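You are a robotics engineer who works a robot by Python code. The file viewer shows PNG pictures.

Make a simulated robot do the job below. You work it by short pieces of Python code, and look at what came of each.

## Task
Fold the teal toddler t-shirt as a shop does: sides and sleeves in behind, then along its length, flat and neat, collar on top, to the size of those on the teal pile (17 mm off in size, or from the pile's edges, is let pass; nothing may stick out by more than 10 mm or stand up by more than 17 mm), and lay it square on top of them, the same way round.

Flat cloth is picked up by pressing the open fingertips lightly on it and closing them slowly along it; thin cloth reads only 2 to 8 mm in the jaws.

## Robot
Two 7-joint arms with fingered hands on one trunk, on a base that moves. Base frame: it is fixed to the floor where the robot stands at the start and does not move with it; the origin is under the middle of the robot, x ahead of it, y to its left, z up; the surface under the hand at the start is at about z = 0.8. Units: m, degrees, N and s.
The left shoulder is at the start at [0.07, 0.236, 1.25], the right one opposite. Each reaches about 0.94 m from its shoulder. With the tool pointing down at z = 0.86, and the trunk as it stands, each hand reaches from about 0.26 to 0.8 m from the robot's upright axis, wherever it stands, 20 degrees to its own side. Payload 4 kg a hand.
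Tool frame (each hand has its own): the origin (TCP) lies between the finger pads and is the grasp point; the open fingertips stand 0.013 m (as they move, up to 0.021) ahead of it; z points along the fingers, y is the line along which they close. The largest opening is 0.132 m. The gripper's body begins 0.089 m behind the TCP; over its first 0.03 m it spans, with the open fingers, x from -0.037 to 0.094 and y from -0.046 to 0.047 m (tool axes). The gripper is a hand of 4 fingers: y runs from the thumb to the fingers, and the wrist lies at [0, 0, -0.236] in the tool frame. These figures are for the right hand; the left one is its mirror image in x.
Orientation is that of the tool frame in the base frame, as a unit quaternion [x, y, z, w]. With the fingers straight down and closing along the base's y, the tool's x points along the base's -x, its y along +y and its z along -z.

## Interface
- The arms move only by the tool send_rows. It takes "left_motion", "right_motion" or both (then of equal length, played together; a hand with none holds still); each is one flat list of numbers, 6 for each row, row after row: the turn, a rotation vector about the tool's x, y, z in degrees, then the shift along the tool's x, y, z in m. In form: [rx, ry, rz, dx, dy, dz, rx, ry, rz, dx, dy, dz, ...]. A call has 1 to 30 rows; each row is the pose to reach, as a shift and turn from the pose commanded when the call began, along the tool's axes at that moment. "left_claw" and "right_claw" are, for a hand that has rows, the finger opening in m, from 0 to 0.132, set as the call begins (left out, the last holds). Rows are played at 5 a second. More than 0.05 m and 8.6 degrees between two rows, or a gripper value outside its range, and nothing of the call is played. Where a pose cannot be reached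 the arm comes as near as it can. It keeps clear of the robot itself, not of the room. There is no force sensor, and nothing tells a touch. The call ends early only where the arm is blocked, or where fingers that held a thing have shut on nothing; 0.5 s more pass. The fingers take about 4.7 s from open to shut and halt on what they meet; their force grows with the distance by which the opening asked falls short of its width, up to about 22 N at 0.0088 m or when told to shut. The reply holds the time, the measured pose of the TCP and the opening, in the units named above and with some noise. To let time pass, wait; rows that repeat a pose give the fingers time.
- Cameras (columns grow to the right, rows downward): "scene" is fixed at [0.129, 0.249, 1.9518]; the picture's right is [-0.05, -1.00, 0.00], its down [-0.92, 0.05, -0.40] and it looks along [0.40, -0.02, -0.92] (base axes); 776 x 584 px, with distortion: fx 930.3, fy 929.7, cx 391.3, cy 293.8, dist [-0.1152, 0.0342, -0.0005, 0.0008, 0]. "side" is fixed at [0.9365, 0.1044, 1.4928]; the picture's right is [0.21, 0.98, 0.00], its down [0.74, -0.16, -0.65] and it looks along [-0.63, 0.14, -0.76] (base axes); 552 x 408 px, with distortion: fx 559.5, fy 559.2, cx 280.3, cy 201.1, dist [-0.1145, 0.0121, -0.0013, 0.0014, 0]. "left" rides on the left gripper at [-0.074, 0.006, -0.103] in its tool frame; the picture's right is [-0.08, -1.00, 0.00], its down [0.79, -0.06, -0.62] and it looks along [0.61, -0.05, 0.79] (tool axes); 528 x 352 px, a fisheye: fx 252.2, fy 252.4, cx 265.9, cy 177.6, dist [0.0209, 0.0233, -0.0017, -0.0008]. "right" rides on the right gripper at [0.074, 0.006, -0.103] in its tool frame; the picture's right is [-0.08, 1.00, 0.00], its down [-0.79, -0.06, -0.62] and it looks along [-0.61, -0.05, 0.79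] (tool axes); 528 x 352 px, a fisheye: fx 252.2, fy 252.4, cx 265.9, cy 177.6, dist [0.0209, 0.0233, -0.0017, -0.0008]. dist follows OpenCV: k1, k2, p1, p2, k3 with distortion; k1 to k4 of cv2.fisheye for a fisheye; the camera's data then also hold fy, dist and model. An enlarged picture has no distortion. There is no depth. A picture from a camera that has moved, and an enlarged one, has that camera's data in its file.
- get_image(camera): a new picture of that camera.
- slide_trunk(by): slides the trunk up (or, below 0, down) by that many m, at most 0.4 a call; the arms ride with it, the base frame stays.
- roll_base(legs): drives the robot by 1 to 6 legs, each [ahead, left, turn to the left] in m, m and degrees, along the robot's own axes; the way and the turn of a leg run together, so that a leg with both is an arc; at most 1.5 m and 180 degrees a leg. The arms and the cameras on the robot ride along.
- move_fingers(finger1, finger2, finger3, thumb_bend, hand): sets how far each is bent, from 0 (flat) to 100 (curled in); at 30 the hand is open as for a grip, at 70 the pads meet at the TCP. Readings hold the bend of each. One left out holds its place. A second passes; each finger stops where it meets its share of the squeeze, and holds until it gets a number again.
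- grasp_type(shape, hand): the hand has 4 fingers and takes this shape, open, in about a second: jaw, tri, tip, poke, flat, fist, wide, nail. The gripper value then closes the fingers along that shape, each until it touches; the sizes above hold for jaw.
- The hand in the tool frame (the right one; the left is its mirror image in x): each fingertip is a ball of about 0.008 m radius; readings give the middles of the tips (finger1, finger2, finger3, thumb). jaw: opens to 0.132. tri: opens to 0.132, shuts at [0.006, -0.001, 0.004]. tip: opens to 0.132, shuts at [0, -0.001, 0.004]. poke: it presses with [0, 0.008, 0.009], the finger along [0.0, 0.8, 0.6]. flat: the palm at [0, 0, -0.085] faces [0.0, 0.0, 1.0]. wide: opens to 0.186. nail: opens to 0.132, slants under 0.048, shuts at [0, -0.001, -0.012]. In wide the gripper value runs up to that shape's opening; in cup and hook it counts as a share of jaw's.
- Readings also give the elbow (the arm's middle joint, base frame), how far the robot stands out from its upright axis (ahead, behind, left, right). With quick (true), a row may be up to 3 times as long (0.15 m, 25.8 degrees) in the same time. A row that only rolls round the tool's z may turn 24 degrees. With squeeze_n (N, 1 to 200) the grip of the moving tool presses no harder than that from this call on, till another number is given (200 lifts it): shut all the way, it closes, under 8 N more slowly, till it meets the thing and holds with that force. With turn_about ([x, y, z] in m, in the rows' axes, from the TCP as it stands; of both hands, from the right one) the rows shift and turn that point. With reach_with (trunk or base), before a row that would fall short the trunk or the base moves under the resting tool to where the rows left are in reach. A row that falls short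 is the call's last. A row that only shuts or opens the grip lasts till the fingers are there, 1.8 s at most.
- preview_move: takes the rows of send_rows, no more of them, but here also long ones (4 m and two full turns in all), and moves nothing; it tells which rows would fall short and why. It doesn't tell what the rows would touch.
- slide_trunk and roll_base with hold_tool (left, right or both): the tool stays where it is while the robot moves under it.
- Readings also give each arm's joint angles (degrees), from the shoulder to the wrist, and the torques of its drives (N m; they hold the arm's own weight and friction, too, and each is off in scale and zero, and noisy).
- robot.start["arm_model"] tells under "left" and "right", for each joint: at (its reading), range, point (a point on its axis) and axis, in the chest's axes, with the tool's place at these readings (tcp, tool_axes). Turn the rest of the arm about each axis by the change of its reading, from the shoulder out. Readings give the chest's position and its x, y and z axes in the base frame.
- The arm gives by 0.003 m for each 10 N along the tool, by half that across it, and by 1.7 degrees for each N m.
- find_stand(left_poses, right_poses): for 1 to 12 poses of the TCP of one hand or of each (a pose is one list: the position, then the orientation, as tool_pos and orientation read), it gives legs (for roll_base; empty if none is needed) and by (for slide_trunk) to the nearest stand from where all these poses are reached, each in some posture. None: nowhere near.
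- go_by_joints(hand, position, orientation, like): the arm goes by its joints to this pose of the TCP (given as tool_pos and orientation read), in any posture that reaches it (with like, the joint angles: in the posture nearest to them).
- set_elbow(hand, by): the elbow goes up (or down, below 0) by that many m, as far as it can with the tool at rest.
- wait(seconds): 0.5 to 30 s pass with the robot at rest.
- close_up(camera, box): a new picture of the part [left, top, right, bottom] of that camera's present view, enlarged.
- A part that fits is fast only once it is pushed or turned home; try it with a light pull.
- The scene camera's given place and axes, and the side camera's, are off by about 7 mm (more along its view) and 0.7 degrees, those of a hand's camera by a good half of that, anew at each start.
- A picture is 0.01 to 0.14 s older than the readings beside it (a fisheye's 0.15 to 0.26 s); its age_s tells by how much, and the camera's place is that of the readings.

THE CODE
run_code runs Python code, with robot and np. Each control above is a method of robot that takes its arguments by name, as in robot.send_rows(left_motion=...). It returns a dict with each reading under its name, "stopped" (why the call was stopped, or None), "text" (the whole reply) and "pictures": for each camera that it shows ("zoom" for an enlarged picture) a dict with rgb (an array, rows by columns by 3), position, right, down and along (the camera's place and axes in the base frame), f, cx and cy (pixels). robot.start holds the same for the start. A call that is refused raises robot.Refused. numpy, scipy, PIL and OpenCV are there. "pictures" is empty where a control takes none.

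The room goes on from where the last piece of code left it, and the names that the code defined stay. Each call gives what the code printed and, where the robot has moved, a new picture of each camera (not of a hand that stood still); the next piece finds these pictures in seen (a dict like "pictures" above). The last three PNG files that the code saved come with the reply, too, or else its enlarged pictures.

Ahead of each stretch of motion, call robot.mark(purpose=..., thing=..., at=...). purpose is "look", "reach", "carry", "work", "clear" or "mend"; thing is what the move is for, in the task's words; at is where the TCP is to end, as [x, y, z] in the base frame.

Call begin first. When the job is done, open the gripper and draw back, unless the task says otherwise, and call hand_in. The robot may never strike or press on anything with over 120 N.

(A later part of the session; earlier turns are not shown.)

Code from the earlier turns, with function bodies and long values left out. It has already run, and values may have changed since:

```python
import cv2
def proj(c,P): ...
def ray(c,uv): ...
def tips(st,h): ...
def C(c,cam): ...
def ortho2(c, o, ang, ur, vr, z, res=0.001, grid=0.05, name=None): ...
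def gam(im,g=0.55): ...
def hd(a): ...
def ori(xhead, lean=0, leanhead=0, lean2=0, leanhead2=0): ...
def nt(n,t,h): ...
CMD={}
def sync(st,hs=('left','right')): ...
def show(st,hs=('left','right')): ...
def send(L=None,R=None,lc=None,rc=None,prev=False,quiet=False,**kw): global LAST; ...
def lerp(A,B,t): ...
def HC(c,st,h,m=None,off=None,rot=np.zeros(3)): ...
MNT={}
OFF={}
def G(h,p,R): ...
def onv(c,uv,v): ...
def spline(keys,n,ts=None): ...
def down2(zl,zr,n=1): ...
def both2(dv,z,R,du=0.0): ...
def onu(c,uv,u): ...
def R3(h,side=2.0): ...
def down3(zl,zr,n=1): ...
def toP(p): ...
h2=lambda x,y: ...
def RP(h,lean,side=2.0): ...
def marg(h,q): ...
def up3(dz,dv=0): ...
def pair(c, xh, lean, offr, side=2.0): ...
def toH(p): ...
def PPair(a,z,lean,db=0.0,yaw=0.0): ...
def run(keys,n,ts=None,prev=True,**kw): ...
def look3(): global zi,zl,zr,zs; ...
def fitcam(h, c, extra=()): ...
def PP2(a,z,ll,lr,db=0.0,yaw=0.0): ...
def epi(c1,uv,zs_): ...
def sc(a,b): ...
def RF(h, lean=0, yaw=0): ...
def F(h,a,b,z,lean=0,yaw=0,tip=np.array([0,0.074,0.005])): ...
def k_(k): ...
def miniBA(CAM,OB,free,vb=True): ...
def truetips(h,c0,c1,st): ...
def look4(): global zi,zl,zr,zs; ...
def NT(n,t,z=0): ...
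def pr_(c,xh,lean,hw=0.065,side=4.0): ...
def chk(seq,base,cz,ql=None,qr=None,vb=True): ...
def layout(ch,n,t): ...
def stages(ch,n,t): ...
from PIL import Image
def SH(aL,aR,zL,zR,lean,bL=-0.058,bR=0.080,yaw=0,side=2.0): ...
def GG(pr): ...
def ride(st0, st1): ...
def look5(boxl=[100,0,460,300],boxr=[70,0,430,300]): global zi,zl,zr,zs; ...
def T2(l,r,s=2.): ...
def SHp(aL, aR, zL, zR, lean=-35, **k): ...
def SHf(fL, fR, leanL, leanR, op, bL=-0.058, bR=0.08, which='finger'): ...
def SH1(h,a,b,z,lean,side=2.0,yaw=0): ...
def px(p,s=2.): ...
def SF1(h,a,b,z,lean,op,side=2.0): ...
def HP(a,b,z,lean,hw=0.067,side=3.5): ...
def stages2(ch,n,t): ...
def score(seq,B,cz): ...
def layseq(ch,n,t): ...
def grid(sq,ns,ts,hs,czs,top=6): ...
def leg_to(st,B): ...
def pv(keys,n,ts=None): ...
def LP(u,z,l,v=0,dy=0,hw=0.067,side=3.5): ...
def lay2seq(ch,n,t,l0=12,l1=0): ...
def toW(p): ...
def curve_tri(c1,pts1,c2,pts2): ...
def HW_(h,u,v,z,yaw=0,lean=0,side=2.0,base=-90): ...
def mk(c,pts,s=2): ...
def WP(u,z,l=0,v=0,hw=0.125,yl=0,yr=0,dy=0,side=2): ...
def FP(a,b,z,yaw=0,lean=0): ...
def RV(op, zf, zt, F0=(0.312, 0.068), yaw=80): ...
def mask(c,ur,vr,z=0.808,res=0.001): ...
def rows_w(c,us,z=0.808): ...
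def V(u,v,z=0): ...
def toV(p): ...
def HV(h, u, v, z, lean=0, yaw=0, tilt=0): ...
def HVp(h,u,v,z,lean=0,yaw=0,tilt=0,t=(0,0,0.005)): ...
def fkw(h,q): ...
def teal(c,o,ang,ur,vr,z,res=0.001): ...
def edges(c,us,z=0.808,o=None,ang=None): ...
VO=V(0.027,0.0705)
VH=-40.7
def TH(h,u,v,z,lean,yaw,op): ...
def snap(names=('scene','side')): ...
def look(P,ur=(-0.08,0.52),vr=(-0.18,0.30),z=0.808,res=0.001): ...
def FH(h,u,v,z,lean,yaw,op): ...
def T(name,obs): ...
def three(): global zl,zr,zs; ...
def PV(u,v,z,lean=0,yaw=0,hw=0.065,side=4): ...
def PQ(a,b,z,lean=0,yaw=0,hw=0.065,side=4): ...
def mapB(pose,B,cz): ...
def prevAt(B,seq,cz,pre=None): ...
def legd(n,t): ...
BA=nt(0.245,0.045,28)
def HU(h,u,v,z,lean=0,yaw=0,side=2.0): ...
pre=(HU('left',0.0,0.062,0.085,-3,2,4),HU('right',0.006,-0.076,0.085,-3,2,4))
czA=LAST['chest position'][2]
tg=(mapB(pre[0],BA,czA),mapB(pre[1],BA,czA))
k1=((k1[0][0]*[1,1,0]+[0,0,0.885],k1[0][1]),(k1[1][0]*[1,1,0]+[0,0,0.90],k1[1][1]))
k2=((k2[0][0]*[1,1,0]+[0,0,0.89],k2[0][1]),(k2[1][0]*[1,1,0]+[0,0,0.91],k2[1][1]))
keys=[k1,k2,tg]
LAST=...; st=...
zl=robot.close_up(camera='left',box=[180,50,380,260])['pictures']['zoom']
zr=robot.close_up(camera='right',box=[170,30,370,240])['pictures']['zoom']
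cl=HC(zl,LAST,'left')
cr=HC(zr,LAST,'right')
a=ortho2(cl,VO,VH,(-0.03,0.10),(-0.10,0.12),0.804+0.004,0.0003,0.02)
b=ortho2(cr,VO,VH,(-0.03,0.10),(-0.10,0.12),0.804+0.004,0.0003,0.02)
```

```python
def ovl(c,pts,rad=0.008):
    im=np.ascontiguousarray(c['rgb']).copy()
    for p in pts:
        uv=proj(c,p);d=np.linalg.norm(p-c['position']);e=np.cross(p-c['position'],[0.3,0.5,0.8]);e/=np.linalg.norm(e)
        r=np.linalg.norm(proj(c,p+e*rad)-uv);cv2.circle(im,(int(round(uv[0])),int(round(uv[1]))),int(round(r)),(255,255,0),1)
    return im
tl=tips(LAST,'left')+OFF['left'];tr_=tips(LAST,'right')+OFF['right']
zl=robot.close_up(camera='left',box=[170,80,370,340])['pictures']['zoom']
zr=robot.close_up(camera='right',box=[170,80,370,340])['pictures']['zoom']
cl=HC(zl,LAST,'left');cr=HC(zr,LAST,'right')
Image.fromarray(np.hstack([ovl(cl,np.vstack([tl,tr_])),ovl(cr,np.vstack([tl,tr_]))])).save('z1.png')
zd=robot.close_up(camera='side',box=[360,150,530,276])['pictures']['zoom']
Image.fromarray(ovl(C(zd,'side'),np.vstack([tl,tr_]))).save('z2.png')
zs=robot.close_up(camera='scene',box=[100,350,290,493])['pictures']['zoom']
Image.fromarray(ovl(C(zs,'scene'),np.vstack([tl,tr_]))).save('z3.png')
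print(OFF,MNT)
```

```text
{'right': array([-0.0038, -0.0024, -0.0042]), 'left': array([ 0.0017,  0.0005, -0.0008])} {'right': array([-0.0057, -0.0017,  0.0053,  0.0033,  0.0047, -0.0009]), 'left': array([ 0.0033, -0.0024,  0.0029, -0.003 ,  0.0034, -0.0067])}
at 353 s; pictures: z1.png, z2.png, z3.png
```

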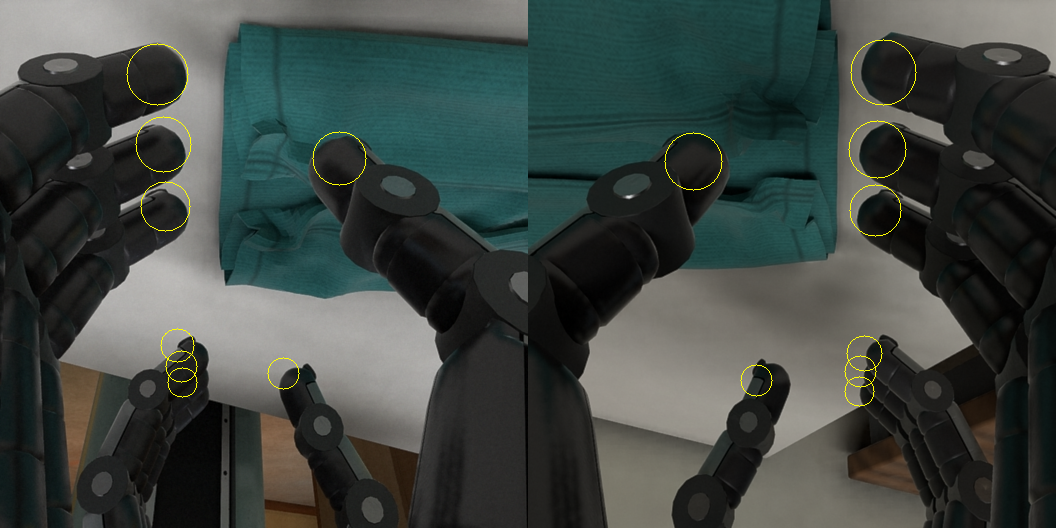

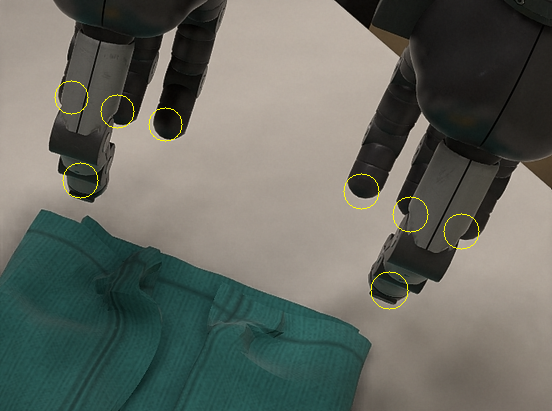

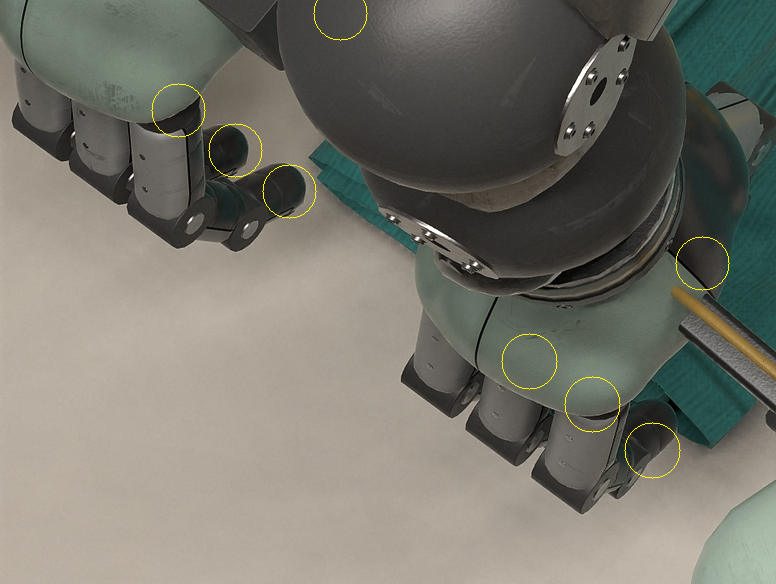

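```python
from scipy.optimize import least_squares
cs=C(zs,'scene');cd=C(zd,'side')
def res(x):
    dl,dr=x[:3],x[3:6]
    cl=HC(zl,LAST,'left',off=OFF['left']+dl);cr=HC(zr,LAST,'right',off=OFF['right']+dr)
    o=[(cs,tr_[0]+dr,(650,424)),(cd,tr_[2]+dr,(168,121)),(cl,tr_[2]+dr,(193,355)),(cl,tr_[3]+dr,(297,381)),
       (cs,tl[2]+dl,(281,188)),(cd,tl[2]+dl,(364,184)),(cr,tl[2]+dl,(879-528,355)),(cr,tl[3]+dl,(775-528,378))]
    r=[]
    for c,p,uv in o:
        d=ray(c,uv)[0];v=p-c['position'];r+=list((v-d*(v@d))*1000)
    return np.array(r)
print([np.round(toV(p),3) for p in tl],[np.round(toV(p),3) for p in tr_])
def res2(x):
    dl,dr=x[:3],x[3:6]
    cl=HC(zl,LAST,'left',off=OFF['left']+dl);cr=HC(zr,LAST,'right',off=OFF['right']+dr)
    il=int(np.argmin([toV(p)[1] for p in tl[:3]]));ir=int(np.argmax([toV(p)[1] for p in tr_[:3]]))
    o=[(cs,tr_[2-ir]+dr,(650,424)),(cd,tr_[ir]+dr,(168,121)),(cl,tr_[ir]+dr,(193,355)),(cl,tr_[3]+dr,(297,381)),
       (cs,tl[il]+dl,(281,188)),(cd,tl[il]+dl,(364,184)),(cr,tl[il]+dl,(879-528,355)),(cr,tl[3]+dl,(775-528,378))]
    r=[]
    for c,p,uv in o:
        d=ray(c,uv)[0];v=p-c['position'];r+=list((v-d*(v@d))*1000)
    return np.array(r)
s=least_squares(res2,np.zeros(6),x_scale=0.001);print(np.round(s.x*1000,1),np.round(s.fun,1))
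print('uvz',np.round((toV(VO+s.x[:3]))*1000,1),np.round(toV(VO+s.x[3:])*1000,1))
```

```text
[array([-0.024,  0.084,  0.076]), array([-0.023,  0.062,  0.077]), array([-0.023,  0.039,  0.079]), array([0.028, 0.065, 0.081])] [array([-0.017, -0.099,  0.077]), array([-0.018, -0.076,  0.079]), array([-0.019, -0.053,  0.08 ]), array([ 0.034, -0.075,  0.082])]
[-0.3  2.6  4.6  4.9 -2.6  7.3] [-1.  -2.3 -0.5  0.2 -0.7 -0.5  0.3  0.6 -1.3  0.6  0.1 -0.8  0.1  1.1  0.3  0.6  2.   0.8 -1.  -0.7 -2.3  1.1 -1.6 -0.8]
uvz [-1.9  1.8  4.6] [5.4 1.2 7.3]
at 353 s; pictures: none, as the robot has not moved
```

```python
DC={'left':np.array([-0.0019,0.0015,0.0005]),'right':np.array([0.0054,0.0012,0.003])}
def HD(h,u,v,z,lean=0,yaw=0,side=2.0):
    d=DC[h];return HU(h,u-d[0],v-d[1],z-d[2],lean,yaw,side)
keys=[(HD('left',-0.001,0.057,0.035,-3,2,2.5),HD('right',0.005,-0.071,0.035,-3,2,2.5)),(HD('left',-0.001,0.0565,0.0126,-3,2),HD('right',0.005,-0.0705,0.012,-3,2))]
st=run(keys,9,[0,0.55,1])
zl=robot.close_up(camera='left',box=[170,70,370,240])['pictures']['zoom']
zr=robot.close_up(camera='right',box=[170,70,370,240])['pictures']['zoom']
Image.fromarray(np.hstack([zl['rgb'],zr['rgb']])).save('z1.png')
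zd=robot.close_up(camera='side',box=[350,180,500,290])['pictures']['zoom']
Image.fromarray(zd['rgb']).save('z2.png')
```

```text
t 354.8 stopped None
left [0.5187 0.4821 0.8178] err mm [-0.   0.1  0.9] deg [ 0.2 -0.1 -0.2] open 0.0338 q [94.8, 38.3, -123.4, 114.4, -57.4, -7.2, -84.5] 
    tq [12.96, -0.7, 5.12, 0.03, 0.04, 0.09, -0.05] bend [60.0, 59.0, 60.0, 60.0] tipz [0.0055 0.0063 0.0053 0.0043]
right [0.44   0.3894 0.8185] err mm [-0.6 -0.3  1.3] deg [-0.   0.1 -0.1] open 0.0341 q [89.3, -19.0, -114.7, 95.9, -68.8, -5.1, 91.3] 
    tq [13.72, 1.48, 7.05, 0.88, 0.29, 0.16, -0.07] bend [60.0, 60.0, 60.0, 60.0] tipz [0.0056 0.0047 0.0052 0.0036]
at 355 s; pictures: scene, right, left, side, z1.png, z2.png
```

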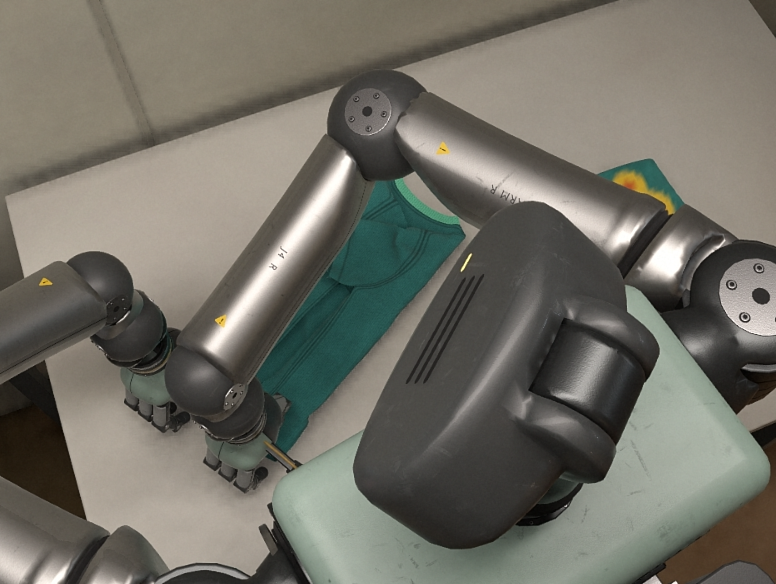

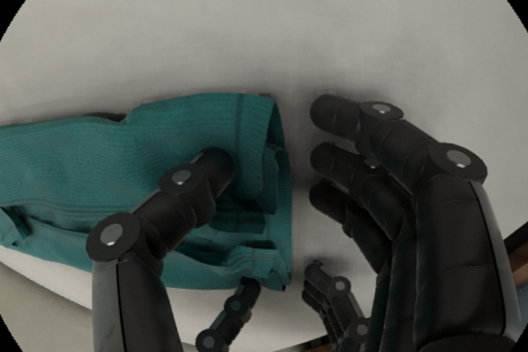

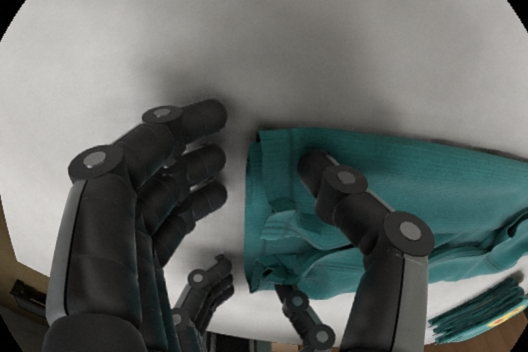

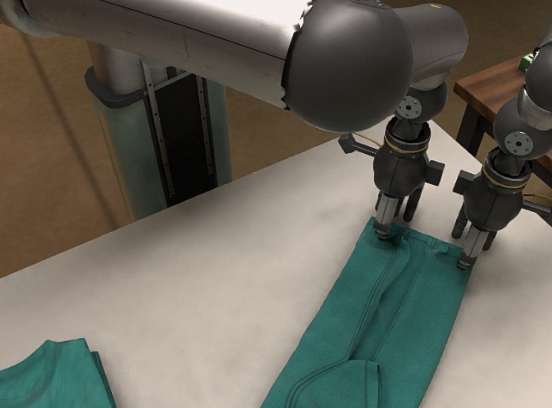

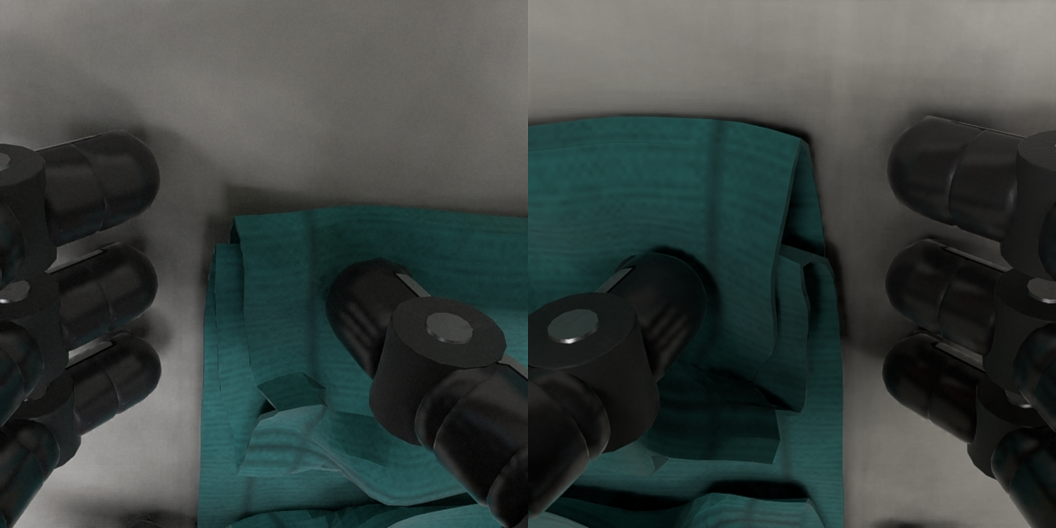

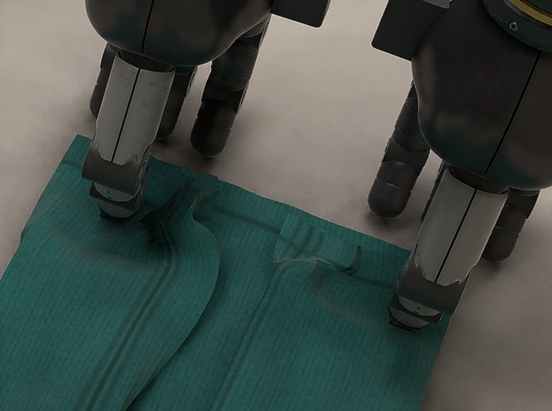

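```python
robot.mark(purpose='work',thing='teal t-shirt: hem folded up to the shoulders',at=V(0.21,-0.012,0.19).tolist())
st=send([CMD['left']]*8,[CMD['right']]*8,lc=0,rc=0)
keys=[(HD('left',0.008,0.0565,0.028,-2,2),HD('right',0.014,-0.0705,0.028,-2,2)),(HD('left',0.034,0.056,0.058,0,2),HD('right',0.040,-0.071,0.058,0,2))]
st=run(keys,7)
zl=robot.close_up(camera='left',box=[150,50,410,330])['pictures']['zoom']
zr=robot.close_up(camera='right',box=[130,50,390,330])['pictures']['zoom']
Image.fromarray(np.hstack([zl['rgb'],zr['rgb']])).save('z1.png')
zd=robot.close_up(camera='side',box=[330,170,510,305])['pictures']['zoom']
Image.fromarray(zd['rgb']).save('z2.png')
```

```text
t 358.5 stopped None
left [0.5196 0.4814 0.8187] err mm [ 0.9 -0.6  1.8] deg [ 0.1  0.  -0.2] open 0.0 q [94.9, 38.3, -123.3, 114.4, -57.5, -7.1, -84.6] 
    tq [12.27, -0.37, 4.41, 0.11, -0.4, -0.13, -0.06] bend [78.0, 69.0, 75.0, 69.0] tipz [-0.0009  0.0076  0.0023  0.0026]
right [0.4405 0.3894 0.8185] err mm [-0.1 -0.3  1.3] deg [-0.   0.1 -0.1] open 0.0 q [89.3, -19.0, -114.7, 95.8, -68.8, -5.1, 91.3] 
    tq [12.99, 0.5, 7.02, 1.28, 0.61, 0.17, 0.01] bend [77.0, 70.0, 76.0, 68.0] tipz [-0.0003  0.0073  0.002   0.0023]
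t 360.3 stopped None
left [0.5455 0.4587 0.8623] err mm [ 0.6 -0.1  0. ] deg [ 0.  -0.2  0. ] open 0.0 q [100.4, 31.3, -120.4, 114.0, -63.1, -0.2, -76.7] 
    tq [15.03, -0.44, 6.02, -0.83, -0.07, -0.26, -0.08] bend [78.0, 67.0, 76.0, 73.0] tipz [-0.0009  0.0093  0.0008  0.0014]
right [0.4667 0.3663 0.8635] err mm [-0.1 -0.2  0.3] deg [-0.1  0.1  0.1] open 0.0 q [94.8, -9.5, -110.0, 106.7, -68.9, -3.3, 91.7] 
    tq [15.14, 1.22, 7.76, 1.05, 0.32, 0.4, 0.01] bend [77.0, 69.0, 77.0, 69.0] tipz [0.0009 0.0075 0.0014 0.0014]
at 361 s; pictures: scene, right, left, side, z1.png, z2.png
```

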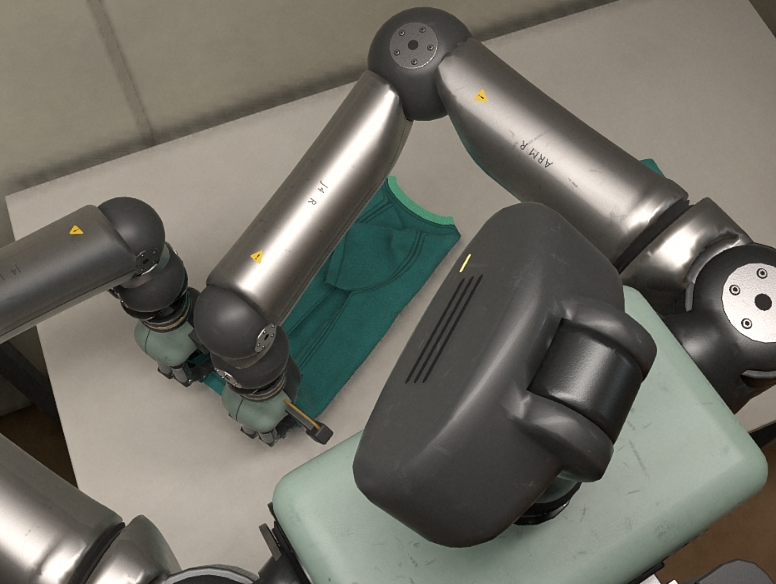

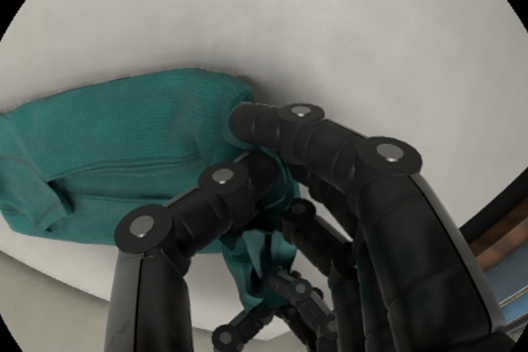

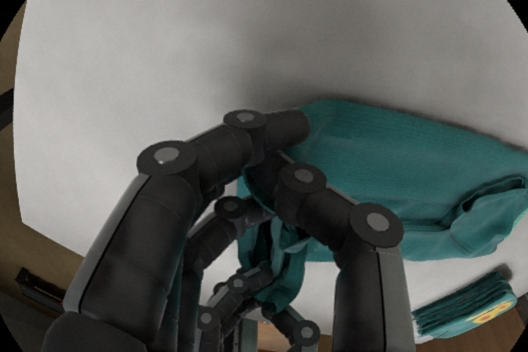

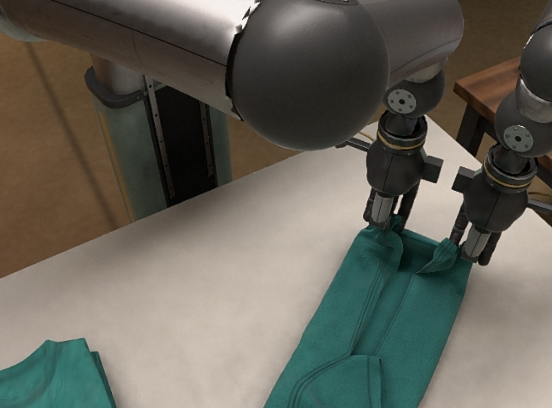

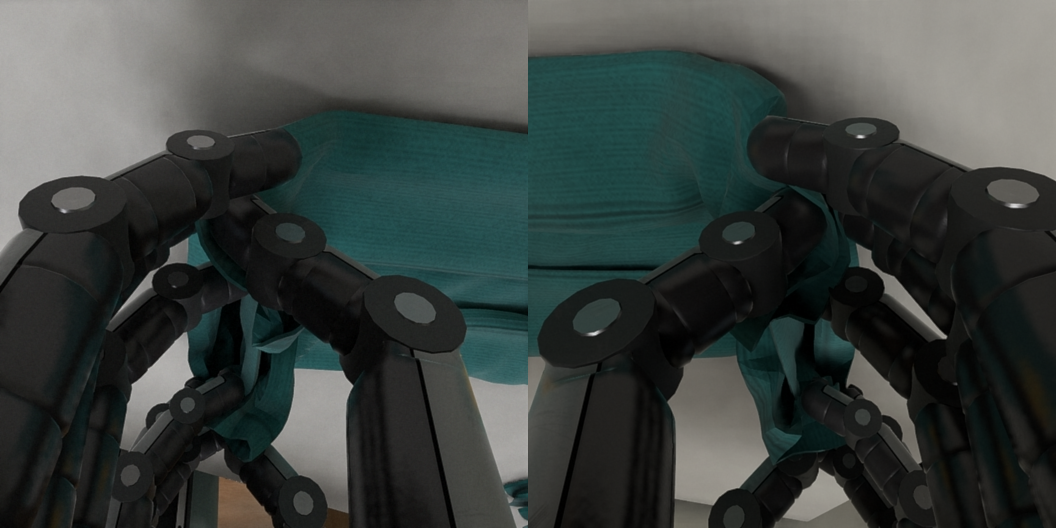

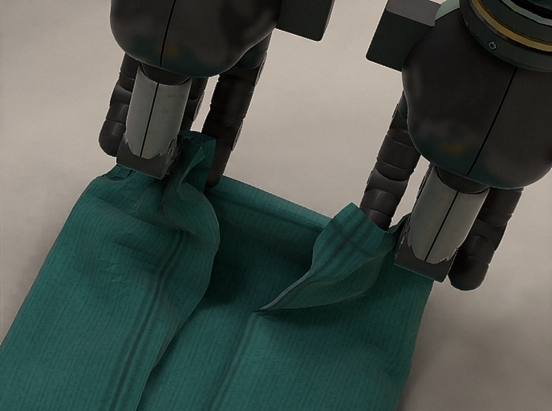

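```python
zs=robot.close_up(camera='scene',box=[140,330,330,472])['pictures']['zoom']
Image.fromarray(gam(zs['rgb']) if False else zs['rgb']).save('z1.png')
zl=robot.close_up(camera='left',box=[200,190,340,345])['pictures']['zoom']
zr=robot.close_up(camera='right',box=[200,190,340,345])['pictures']['zoom']
g=lambda im:(255*(im/255.)**0.6).astype(np.uint8)
Image.fromarray(g(np.hstack([np.rot90(zl['rgb'],2),np.rot90(zr['rgb'],2)]))).save('z2.png')
zd=robot.close_up(camera='side',box=[355,195,495,300])['pictures']['zoom']
Image.fromarray(g(zd['rgb'])).save('z3.png')
```

```text
at 361 s; pictures: z1.png, z2.png, z3.png
```

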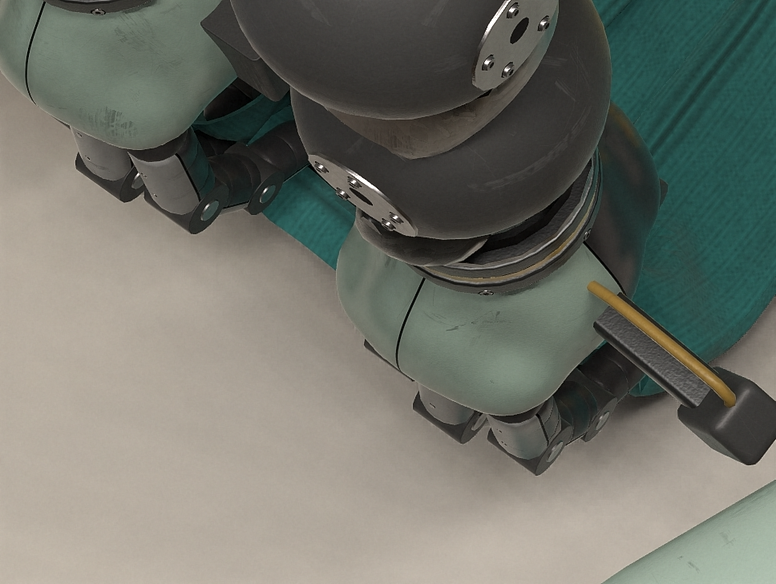

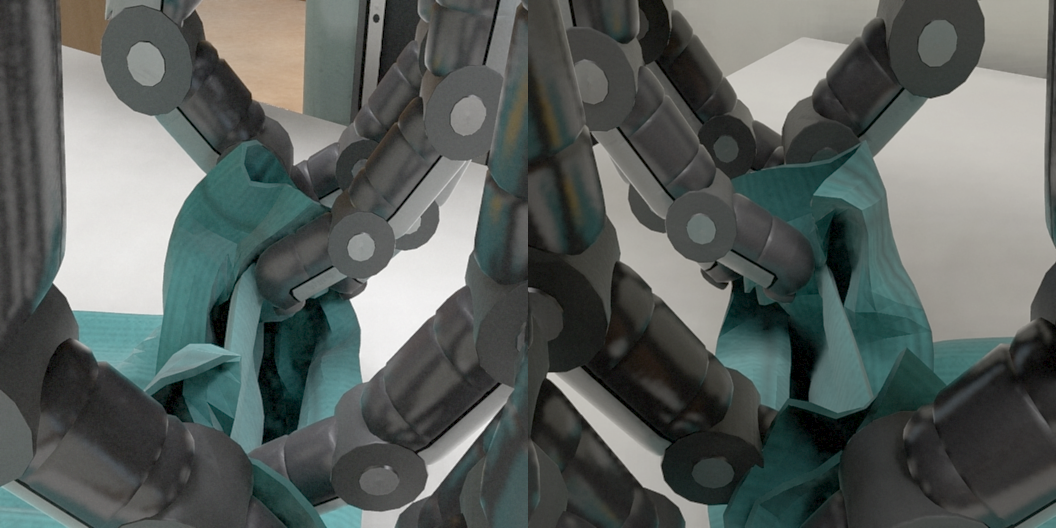

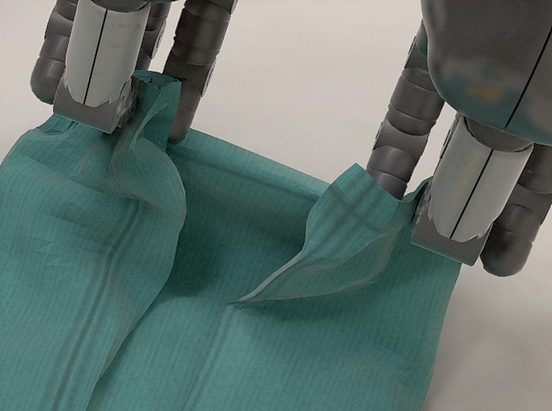

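```python
def HP(u,v,z,lean=0,yaw=2,hw=0.0635,side=2.0,dyaw=0):
    a=np.radians(yaw);return (HD('left',u-hw*np.sin(a),v+hw*np.cos(a),z,lean,yaw+dyaw,side),HD('right',u+hw*np.sin(a),v-hw*np.cos(a),z,lean,yaw-dyaw,side))
keys=[HP(0.11,-0.009,0.120,0,2,0.064),HP(0.196,-0.011,0.192,0,0,0.064)]
st=run(keys,12)
zd=robot.close_up(camera='side',box=[250,170,510,365])['pictures']['zoom']
Image.fromarray(g(zd['rgb'])).save('z3.png')
```

```text
t 364.1 stopped None
left [0.6654 0.3512 0.9953] err mm [-0.4  0.3 -1. ] deg [0.1 0.2 0.1] open 0.0 q [112.1, 8.1, -111.7, 94.9, -69.3, 22.1, -72.2] 
    tq [16.49, 3.0, 6.03, -3.73, -0.08, -0.4, -0.03] bend [78.0, 67.0, 76.0, 73.0] tipz [-0.0009  0.0093  0.0008  0.0014]
right [0.5829 0.2614 0.9972] err mm [ 0.4 -0.3  0. ] deg [-0.   0.2  0.1] open 0.0 q [113.6, 19.3, -105.7, 126.8, -70.4, 11.3, 85.3] 
    tq [15.19, 1.3, 6.96, -0.79, 0.36, 0.31, 0.0] bend [77.0, 69.0, 77.0, 69.0] tipz [0.0009 0.0075 0.0014 0.0014]
at 364 s; pictures: scene, right, left, side, z3.png
```

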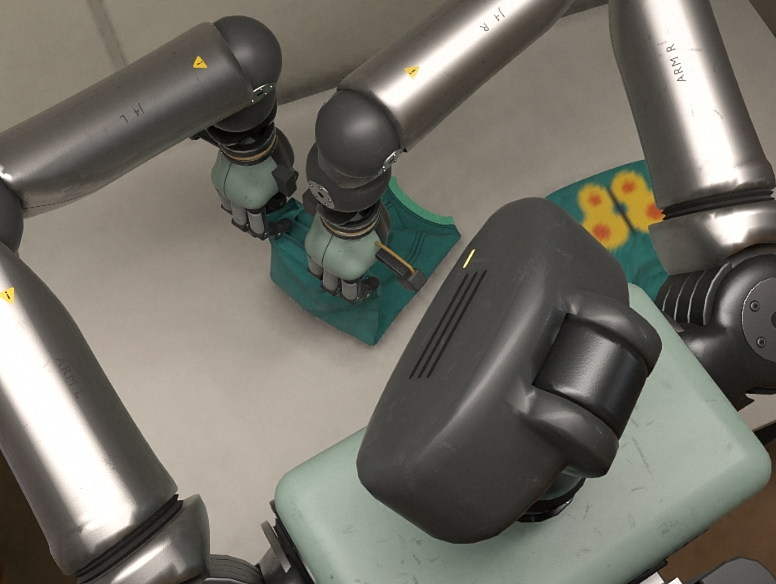

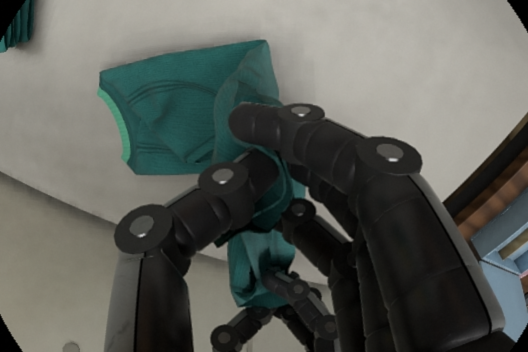

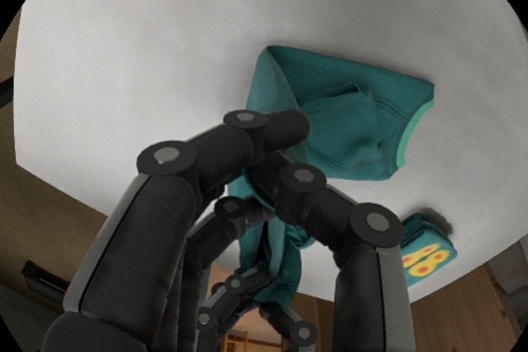

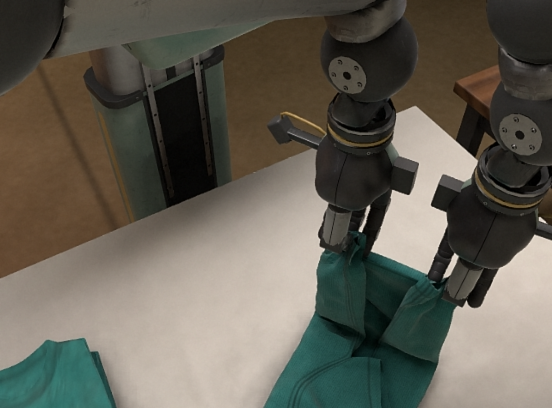

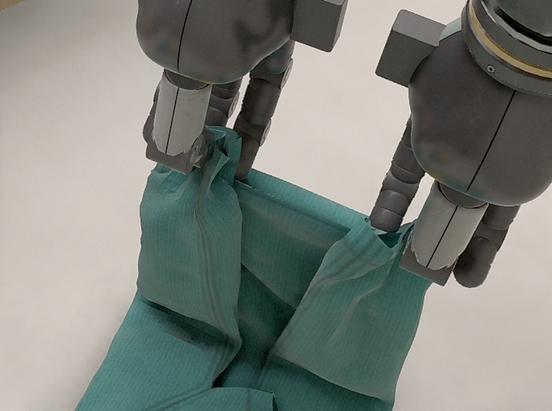

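```python
sB3=[('apex',(CMD['left'],CMD['right'])),('dn',HP(0.31,-0.015,0.10,10,-2)),('lay',HP(0.39,-0.018,0.03,16,-4)),('B0',HP(0.405,-0.018,0.013,12,-4)),('C1',HP(0.33,-0.04,0.30,-3,8))]
cz=LAST['chest position'][2]
for n,t,h in [(0.255,0.045,2),(0.255,0.03,5),(0.255,0.0,8),(0.255,0.045,-2)]:
    print((n,t,h),legd(n,t),score(sB3,nt(n,t,h),cz),prevAt(nt(n,t,h),sB3,cz))
zs=robot.close_up(camera='scene',box=[230,165,490,360])['pictures']['zoom']
zl=robot.close_up(camera='left',box=[220,20,460,200])['pictures']['zoom']
zr=robot.close_up(camera='right',box=[80,20,320,200])['pictures']['zoom']
def HCc(c,h): return HC(c,LAST,h,off=OFF[h]+DC[h][0]*hd(VH)+DC[h][1]*hd(VH+90)+[0,0,DC[h][2]])
ims=[ortho2(c,VO,VH,(0.14,0.45),(-0.11,0.14),0.808,0.0006,0.02) for c in (C(zs,'scene'),HCc(zl,'left'),HCc(zr,'right'))]
Image.fromarray(g(np.hstack(ims))).save('o.png')
```

```text
(0.255, 0.045, 2) 0.354 (np.float64(3.5884460004243692), np.float64(0.12969901743066067)) ['every row is in reach']
(0.255, 0.03, 5) 0.368 (np.float64(0.8112657257716052), np.float64(0.12715010604925012)) ['left hand would fall short: row 3 (row 3: the arm would meet the other arm; short by 0.018 m and 1.0 degrees; another posture of the arm reaches the last pose; with reach_with the robot looks for a place from which the rows are in reach)']
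(0.255, 0.0, 8) 0.397 (np.float64(3.150544675549014), np.float64(0.12675277992970735)) ['left hand would fall short: row 3 (row 3: the arm would meet the other arm; short by 0.011 m and 1.0 degrees; another posture of the arm reaches the last pose; with reach_with the robot looks for a place from which the rows are in reach)']
(0.255, 0.045, -2) 0.354 (np.float64(9.09282726286917), np.float64(0.13394540564192223)) ['every row is in reach']
at 364 s; pictures: scene, side, o.png
```

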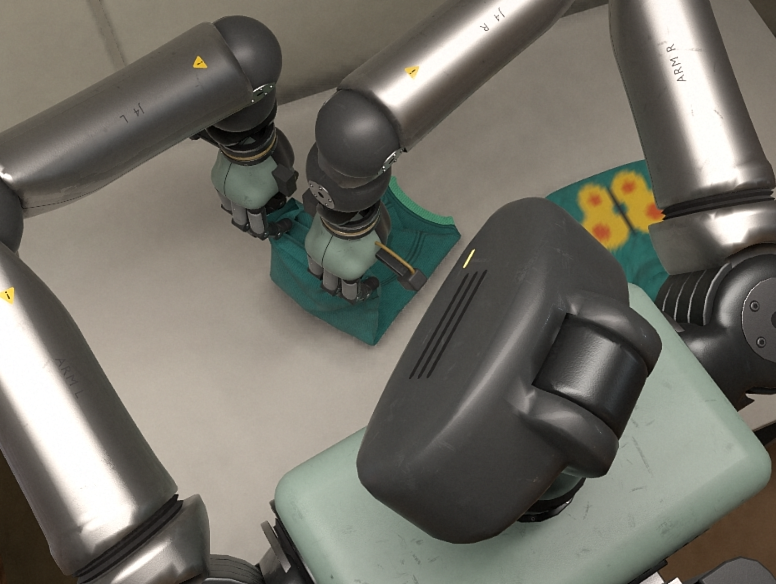

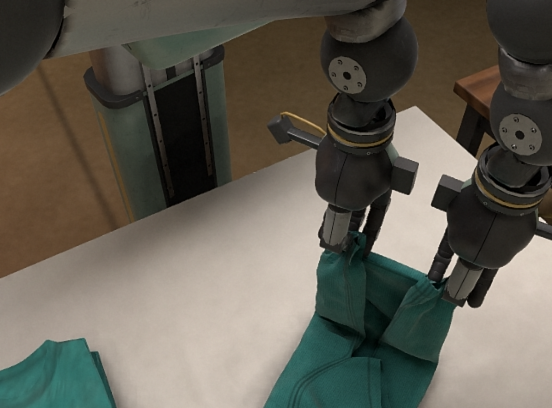

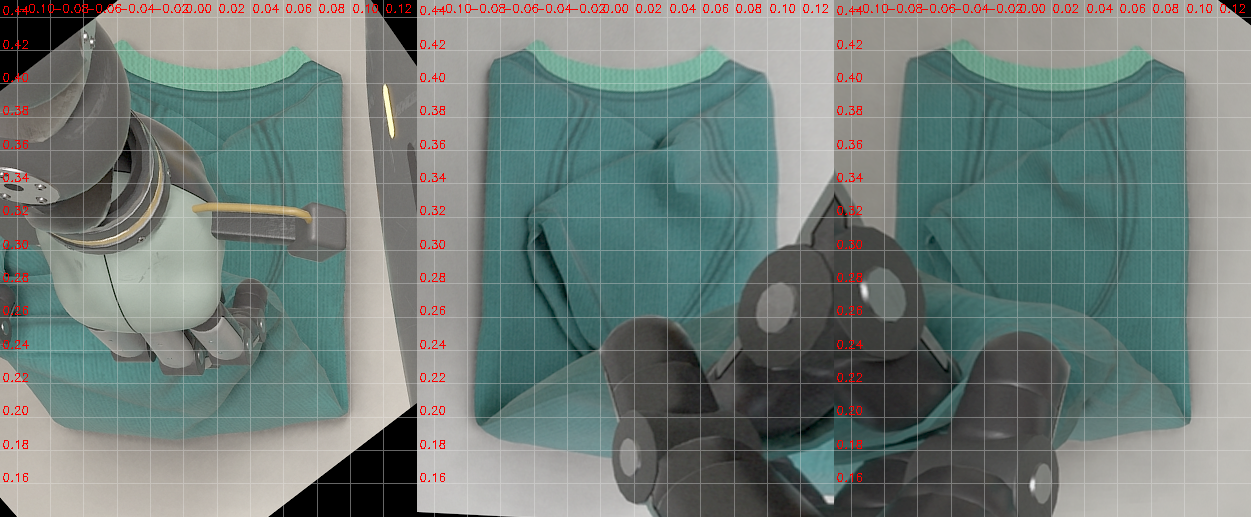

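```python
def seqB(side,hw): return [('apex',(CMD['left'],CMD['right'])),('dn',HP(0.31,-0.014,0.10,10,-1,hw,side)),('lay',HP(0.39,-0.016,0.03,16,-2,hw,side)),('B0',HP(0.403,-0.016,0.013,12,-2,hw,side)),('C1',HP(0.33,-0.04,0.30,-3,8,hw,side))]
for side in (3,5):
    s=seqB(side,0.065)
    r=grid(s,[0.255],[-0.05,0,0.03,0.05],[-14,-10,-6,-2,2],[1.22,cz]);print(side,r[:8])
s=seqB(4,0.065)
for n,t,h in [(0.255,0.045,-4),(0.255,0.045,-8),(0.255,0.01,-4)]:
    print((n,t,h),legd(n,t),score(s,nt(n,t,h),cz),prevAt(nt(n,t,h),s,cz))
chk(s,nt(0.255,0.045,-5),cz,np.array(LAST['left_joint angles']),np.array(LAST['right_joint angles']));
print(LAST['stands out'])
```

```text
3 [(11, 0.139, 0.255, 0.05, -2, 1.22), (10, 0.139, 0.255, 0.05, -2, 1.267), (10, 0.139, 0.255, 0.03, 2, 1.22), (9, 0.139, 0.255, 0.03, 2, 1.267), (8, 0.139, 0.255, 0.03, -2, 1.22), (8, 0.139, 0.255, 0, 2, 1.22), (7, 0.139, 0.255, 0.05, -6, 1.22), (7, 0.139, 0.255, 0.03, -2, 1.267)]
5 [(10, 0.139, 0.255, 0.05, -2, 1.267), (10, 0.139, 0.255, 0.05, -2, 1.22), (9, 0.139, 0.255, 0.03, 2, 1.22), (8, 0.139, 0.255, 0.03, -2, 1.22), (8, 0.139, 0.255, 0, 2, 1.22), (7, 0.139, 0.255, 0.05, -6, 1.22), (7, 0.139, 0.255, 0.03, 2, 1.267), (7, 0.139, 0.255, 0.03, -2, 1.267)]
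(0.255, 0.045, -4) 0.354 (np.float64(7.160098595880173), np.float64(0.13863111531350175)) ['every row is in reach']
(0.255, 0.045, -8) 0.354 (np.float64(3.3036826838147313), np.float64(0.1386297374386106)) ['every row is in reach']
(0.255, 0.01, -4) 0.387 (np.float64(1.6729127551501435), np.float64(0.13863034528772988)) ['every row is in reach']
apex       [ 127.   53. -129.  127.  -70.   14.  -57.] [ 118.  -17. -105.   99.  -61.   21.   64.] err 0 0 marg 6 clr 0.139
dn         [ 107.   26. -128.   93.  -66.   22.  -62.] [ 103.   -1. -117.   95.  -52.   16.   45.] err 0 0 marg 18 clr 0.157
lay        [  93.    3. -133.   55.  -70.   34.  -76.] [  93.    4. -121.   80.  -49.   21.   28.] err 0 0 marg 14 clr 0.155
B0         [  91.    5. -130.   55.  -68.   29.  -76.] [  92.    3. -121.   79.  -51.   17.   27.] err 0 0 marg 16 clr 0.155
C1         [ 135.   34. -126.  110.  -64.   33.  -45.] [ 133.    2. -111.  104.  -59.   32.   43.] err 0 0 marg 20 clr 0.156
[0.6, 0.29, 0.32, 0.4]
at 364 s; pictures: scene, side
```

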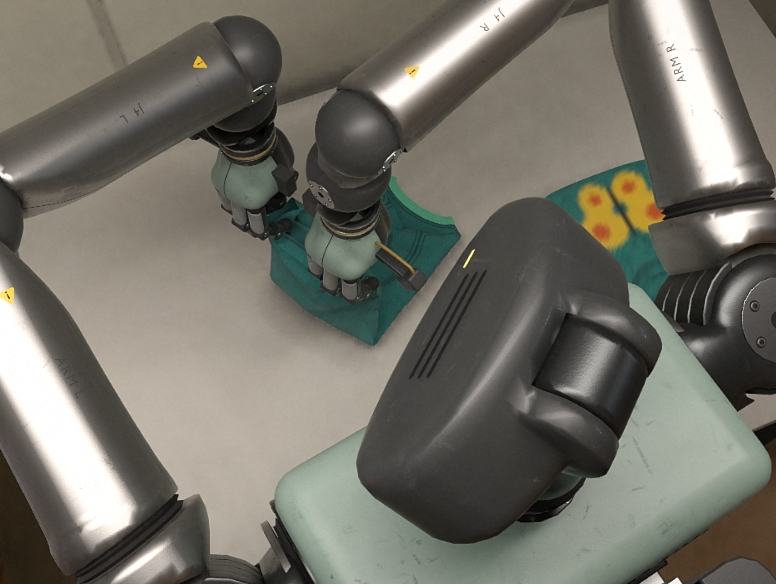

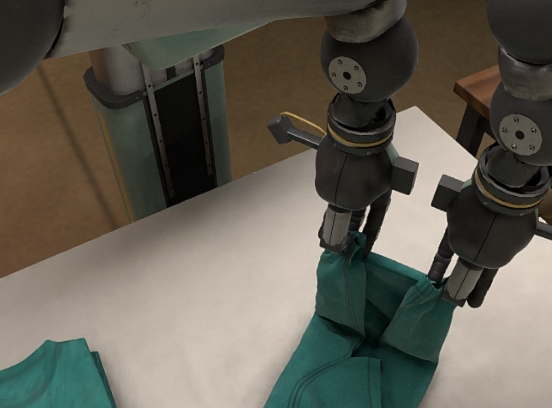

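```python
robot.mark(purpose='work',thing='teal t-shirt: hem folded up to the shoulders',at=V(0.39,-0.016,0.03).tolist())
leg=leg_to(LAST,nt(0.254,0.043,0));print(leg)
st=robot.roll_base(legs=[leg],hold_tool='both');print(st['stopped'],st['robot x, y, heading']);LAST=st;show(st)
```

```text
[0.0033622449737044746, -0.0028087209914540025, -27.80000000000001]
None [0.2237, 0.1157, -0.2]
t 368.9 stopped None
left [0.6664 0.3504 0.9952] err mm [ 0.6 -0.5 -1.1] deg [ 0.3 -0.1 -0.1] open 0.0 q [117.6, 48.1, -116.7, 123.1, -74.8, 13.5, -58.4] 
    tq [12.95, -3.15, 6.08, -2.24, -0.33, -0.28, -0.1] bend [78.0, 67.0, 76.0, 73.0] tipz [-0.0009  0.0093  0.0008  0.0014]
right [0.5831 0.2612 0.9969] err mm [ 0.6 -0.5 -0.3] deg [-0.2  0.  -0.3] open 0.0 q [113.8, -11.1, -102.1, 103.0, -67.6, 17.1, 66.5] 
    tq [15.18, 5.96, 7.74, -1.16, 0.21, 0.25, 0.07] bend [77.0, 69.0, 77.0, 69.0] tipz [0.0009 0.0075 0.0014 0.0014]
at 369 s; pictures: scene, side
```

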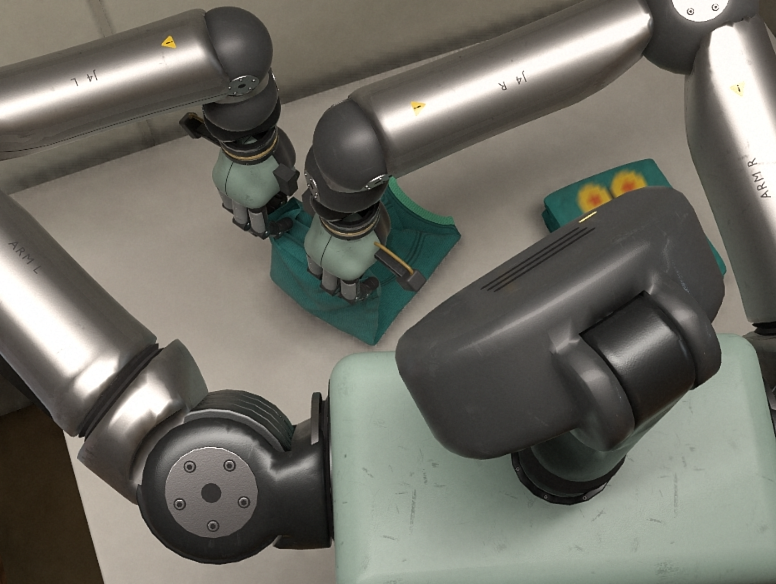

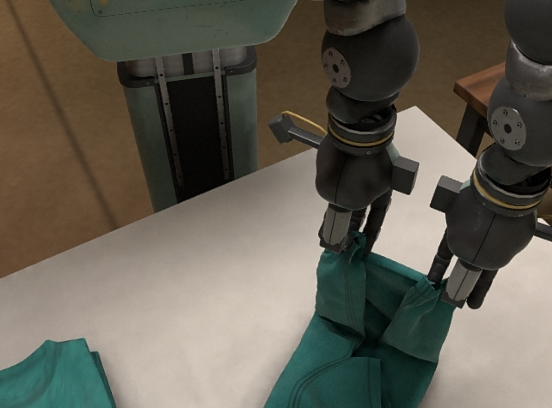

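```python
keys=[HP(0.245,-0.012,0.168,5,-1,0.0645,3),HP(0.30,-0.014,0.116,10,-1,0.065,3.5),HP(0.355,-0.015,0.064,14,-2,0.066,4)]
st=run(keys,14)
zs=robot.close_up(camera='scene',box=[230,165,490,360])['pictures']['zoom']
Image.fromarray(g(zs['rgb'])).save('z1.png')
P=snap(('scene','side','left','right'))
ims=[ortho2(c,VO,VH,(0.14,0.45),(-0.11,0.14),0.812,0.0006,0.02) for c in (C(zs,'scene'),HCc(P['left'],'left'),HCc(P['right'],'right'))]
Image.fromarray(g(np.hstack(ims))).save('o.png')
```

```text
t 372.2 stopped None
left [0.7876 0.2427 0.8671] err mm [ 0.8 -1.5 -1.2] deg [ 0.3 -0.  -0.3] open 0.0 q [98.0, 6.2, -127.7, 67.5, -71.2, 28.7, -73.4] 
    tq [19.13, 0.87, 3.67, -4.19, -0.89, -0.47, -0.08] bend [78.0, 67.0, 76.0, 73.0] tipz [-0.0009  0.0093  0.0008  0.0014]
right [0.698  0.1527 0.8695] err mm [ 0.6 -2.3  0.3] deg [ 0.1 -0.1 -0.3] open 0.0 q [97.8, 11.0, -118.0, 94.6, -51.1, 14.1, 38.5] 
    tq [19.67, 2.15, 7.6, 0.84, 0.22, 0.45, 0.1] bend [77.0, 69.0, 77.0, 70.0] tipz [0.0009 0.0075 0.0014 0.0014]
at 374 s; pictures: scene, right, left, side, z1.png, o.png
```

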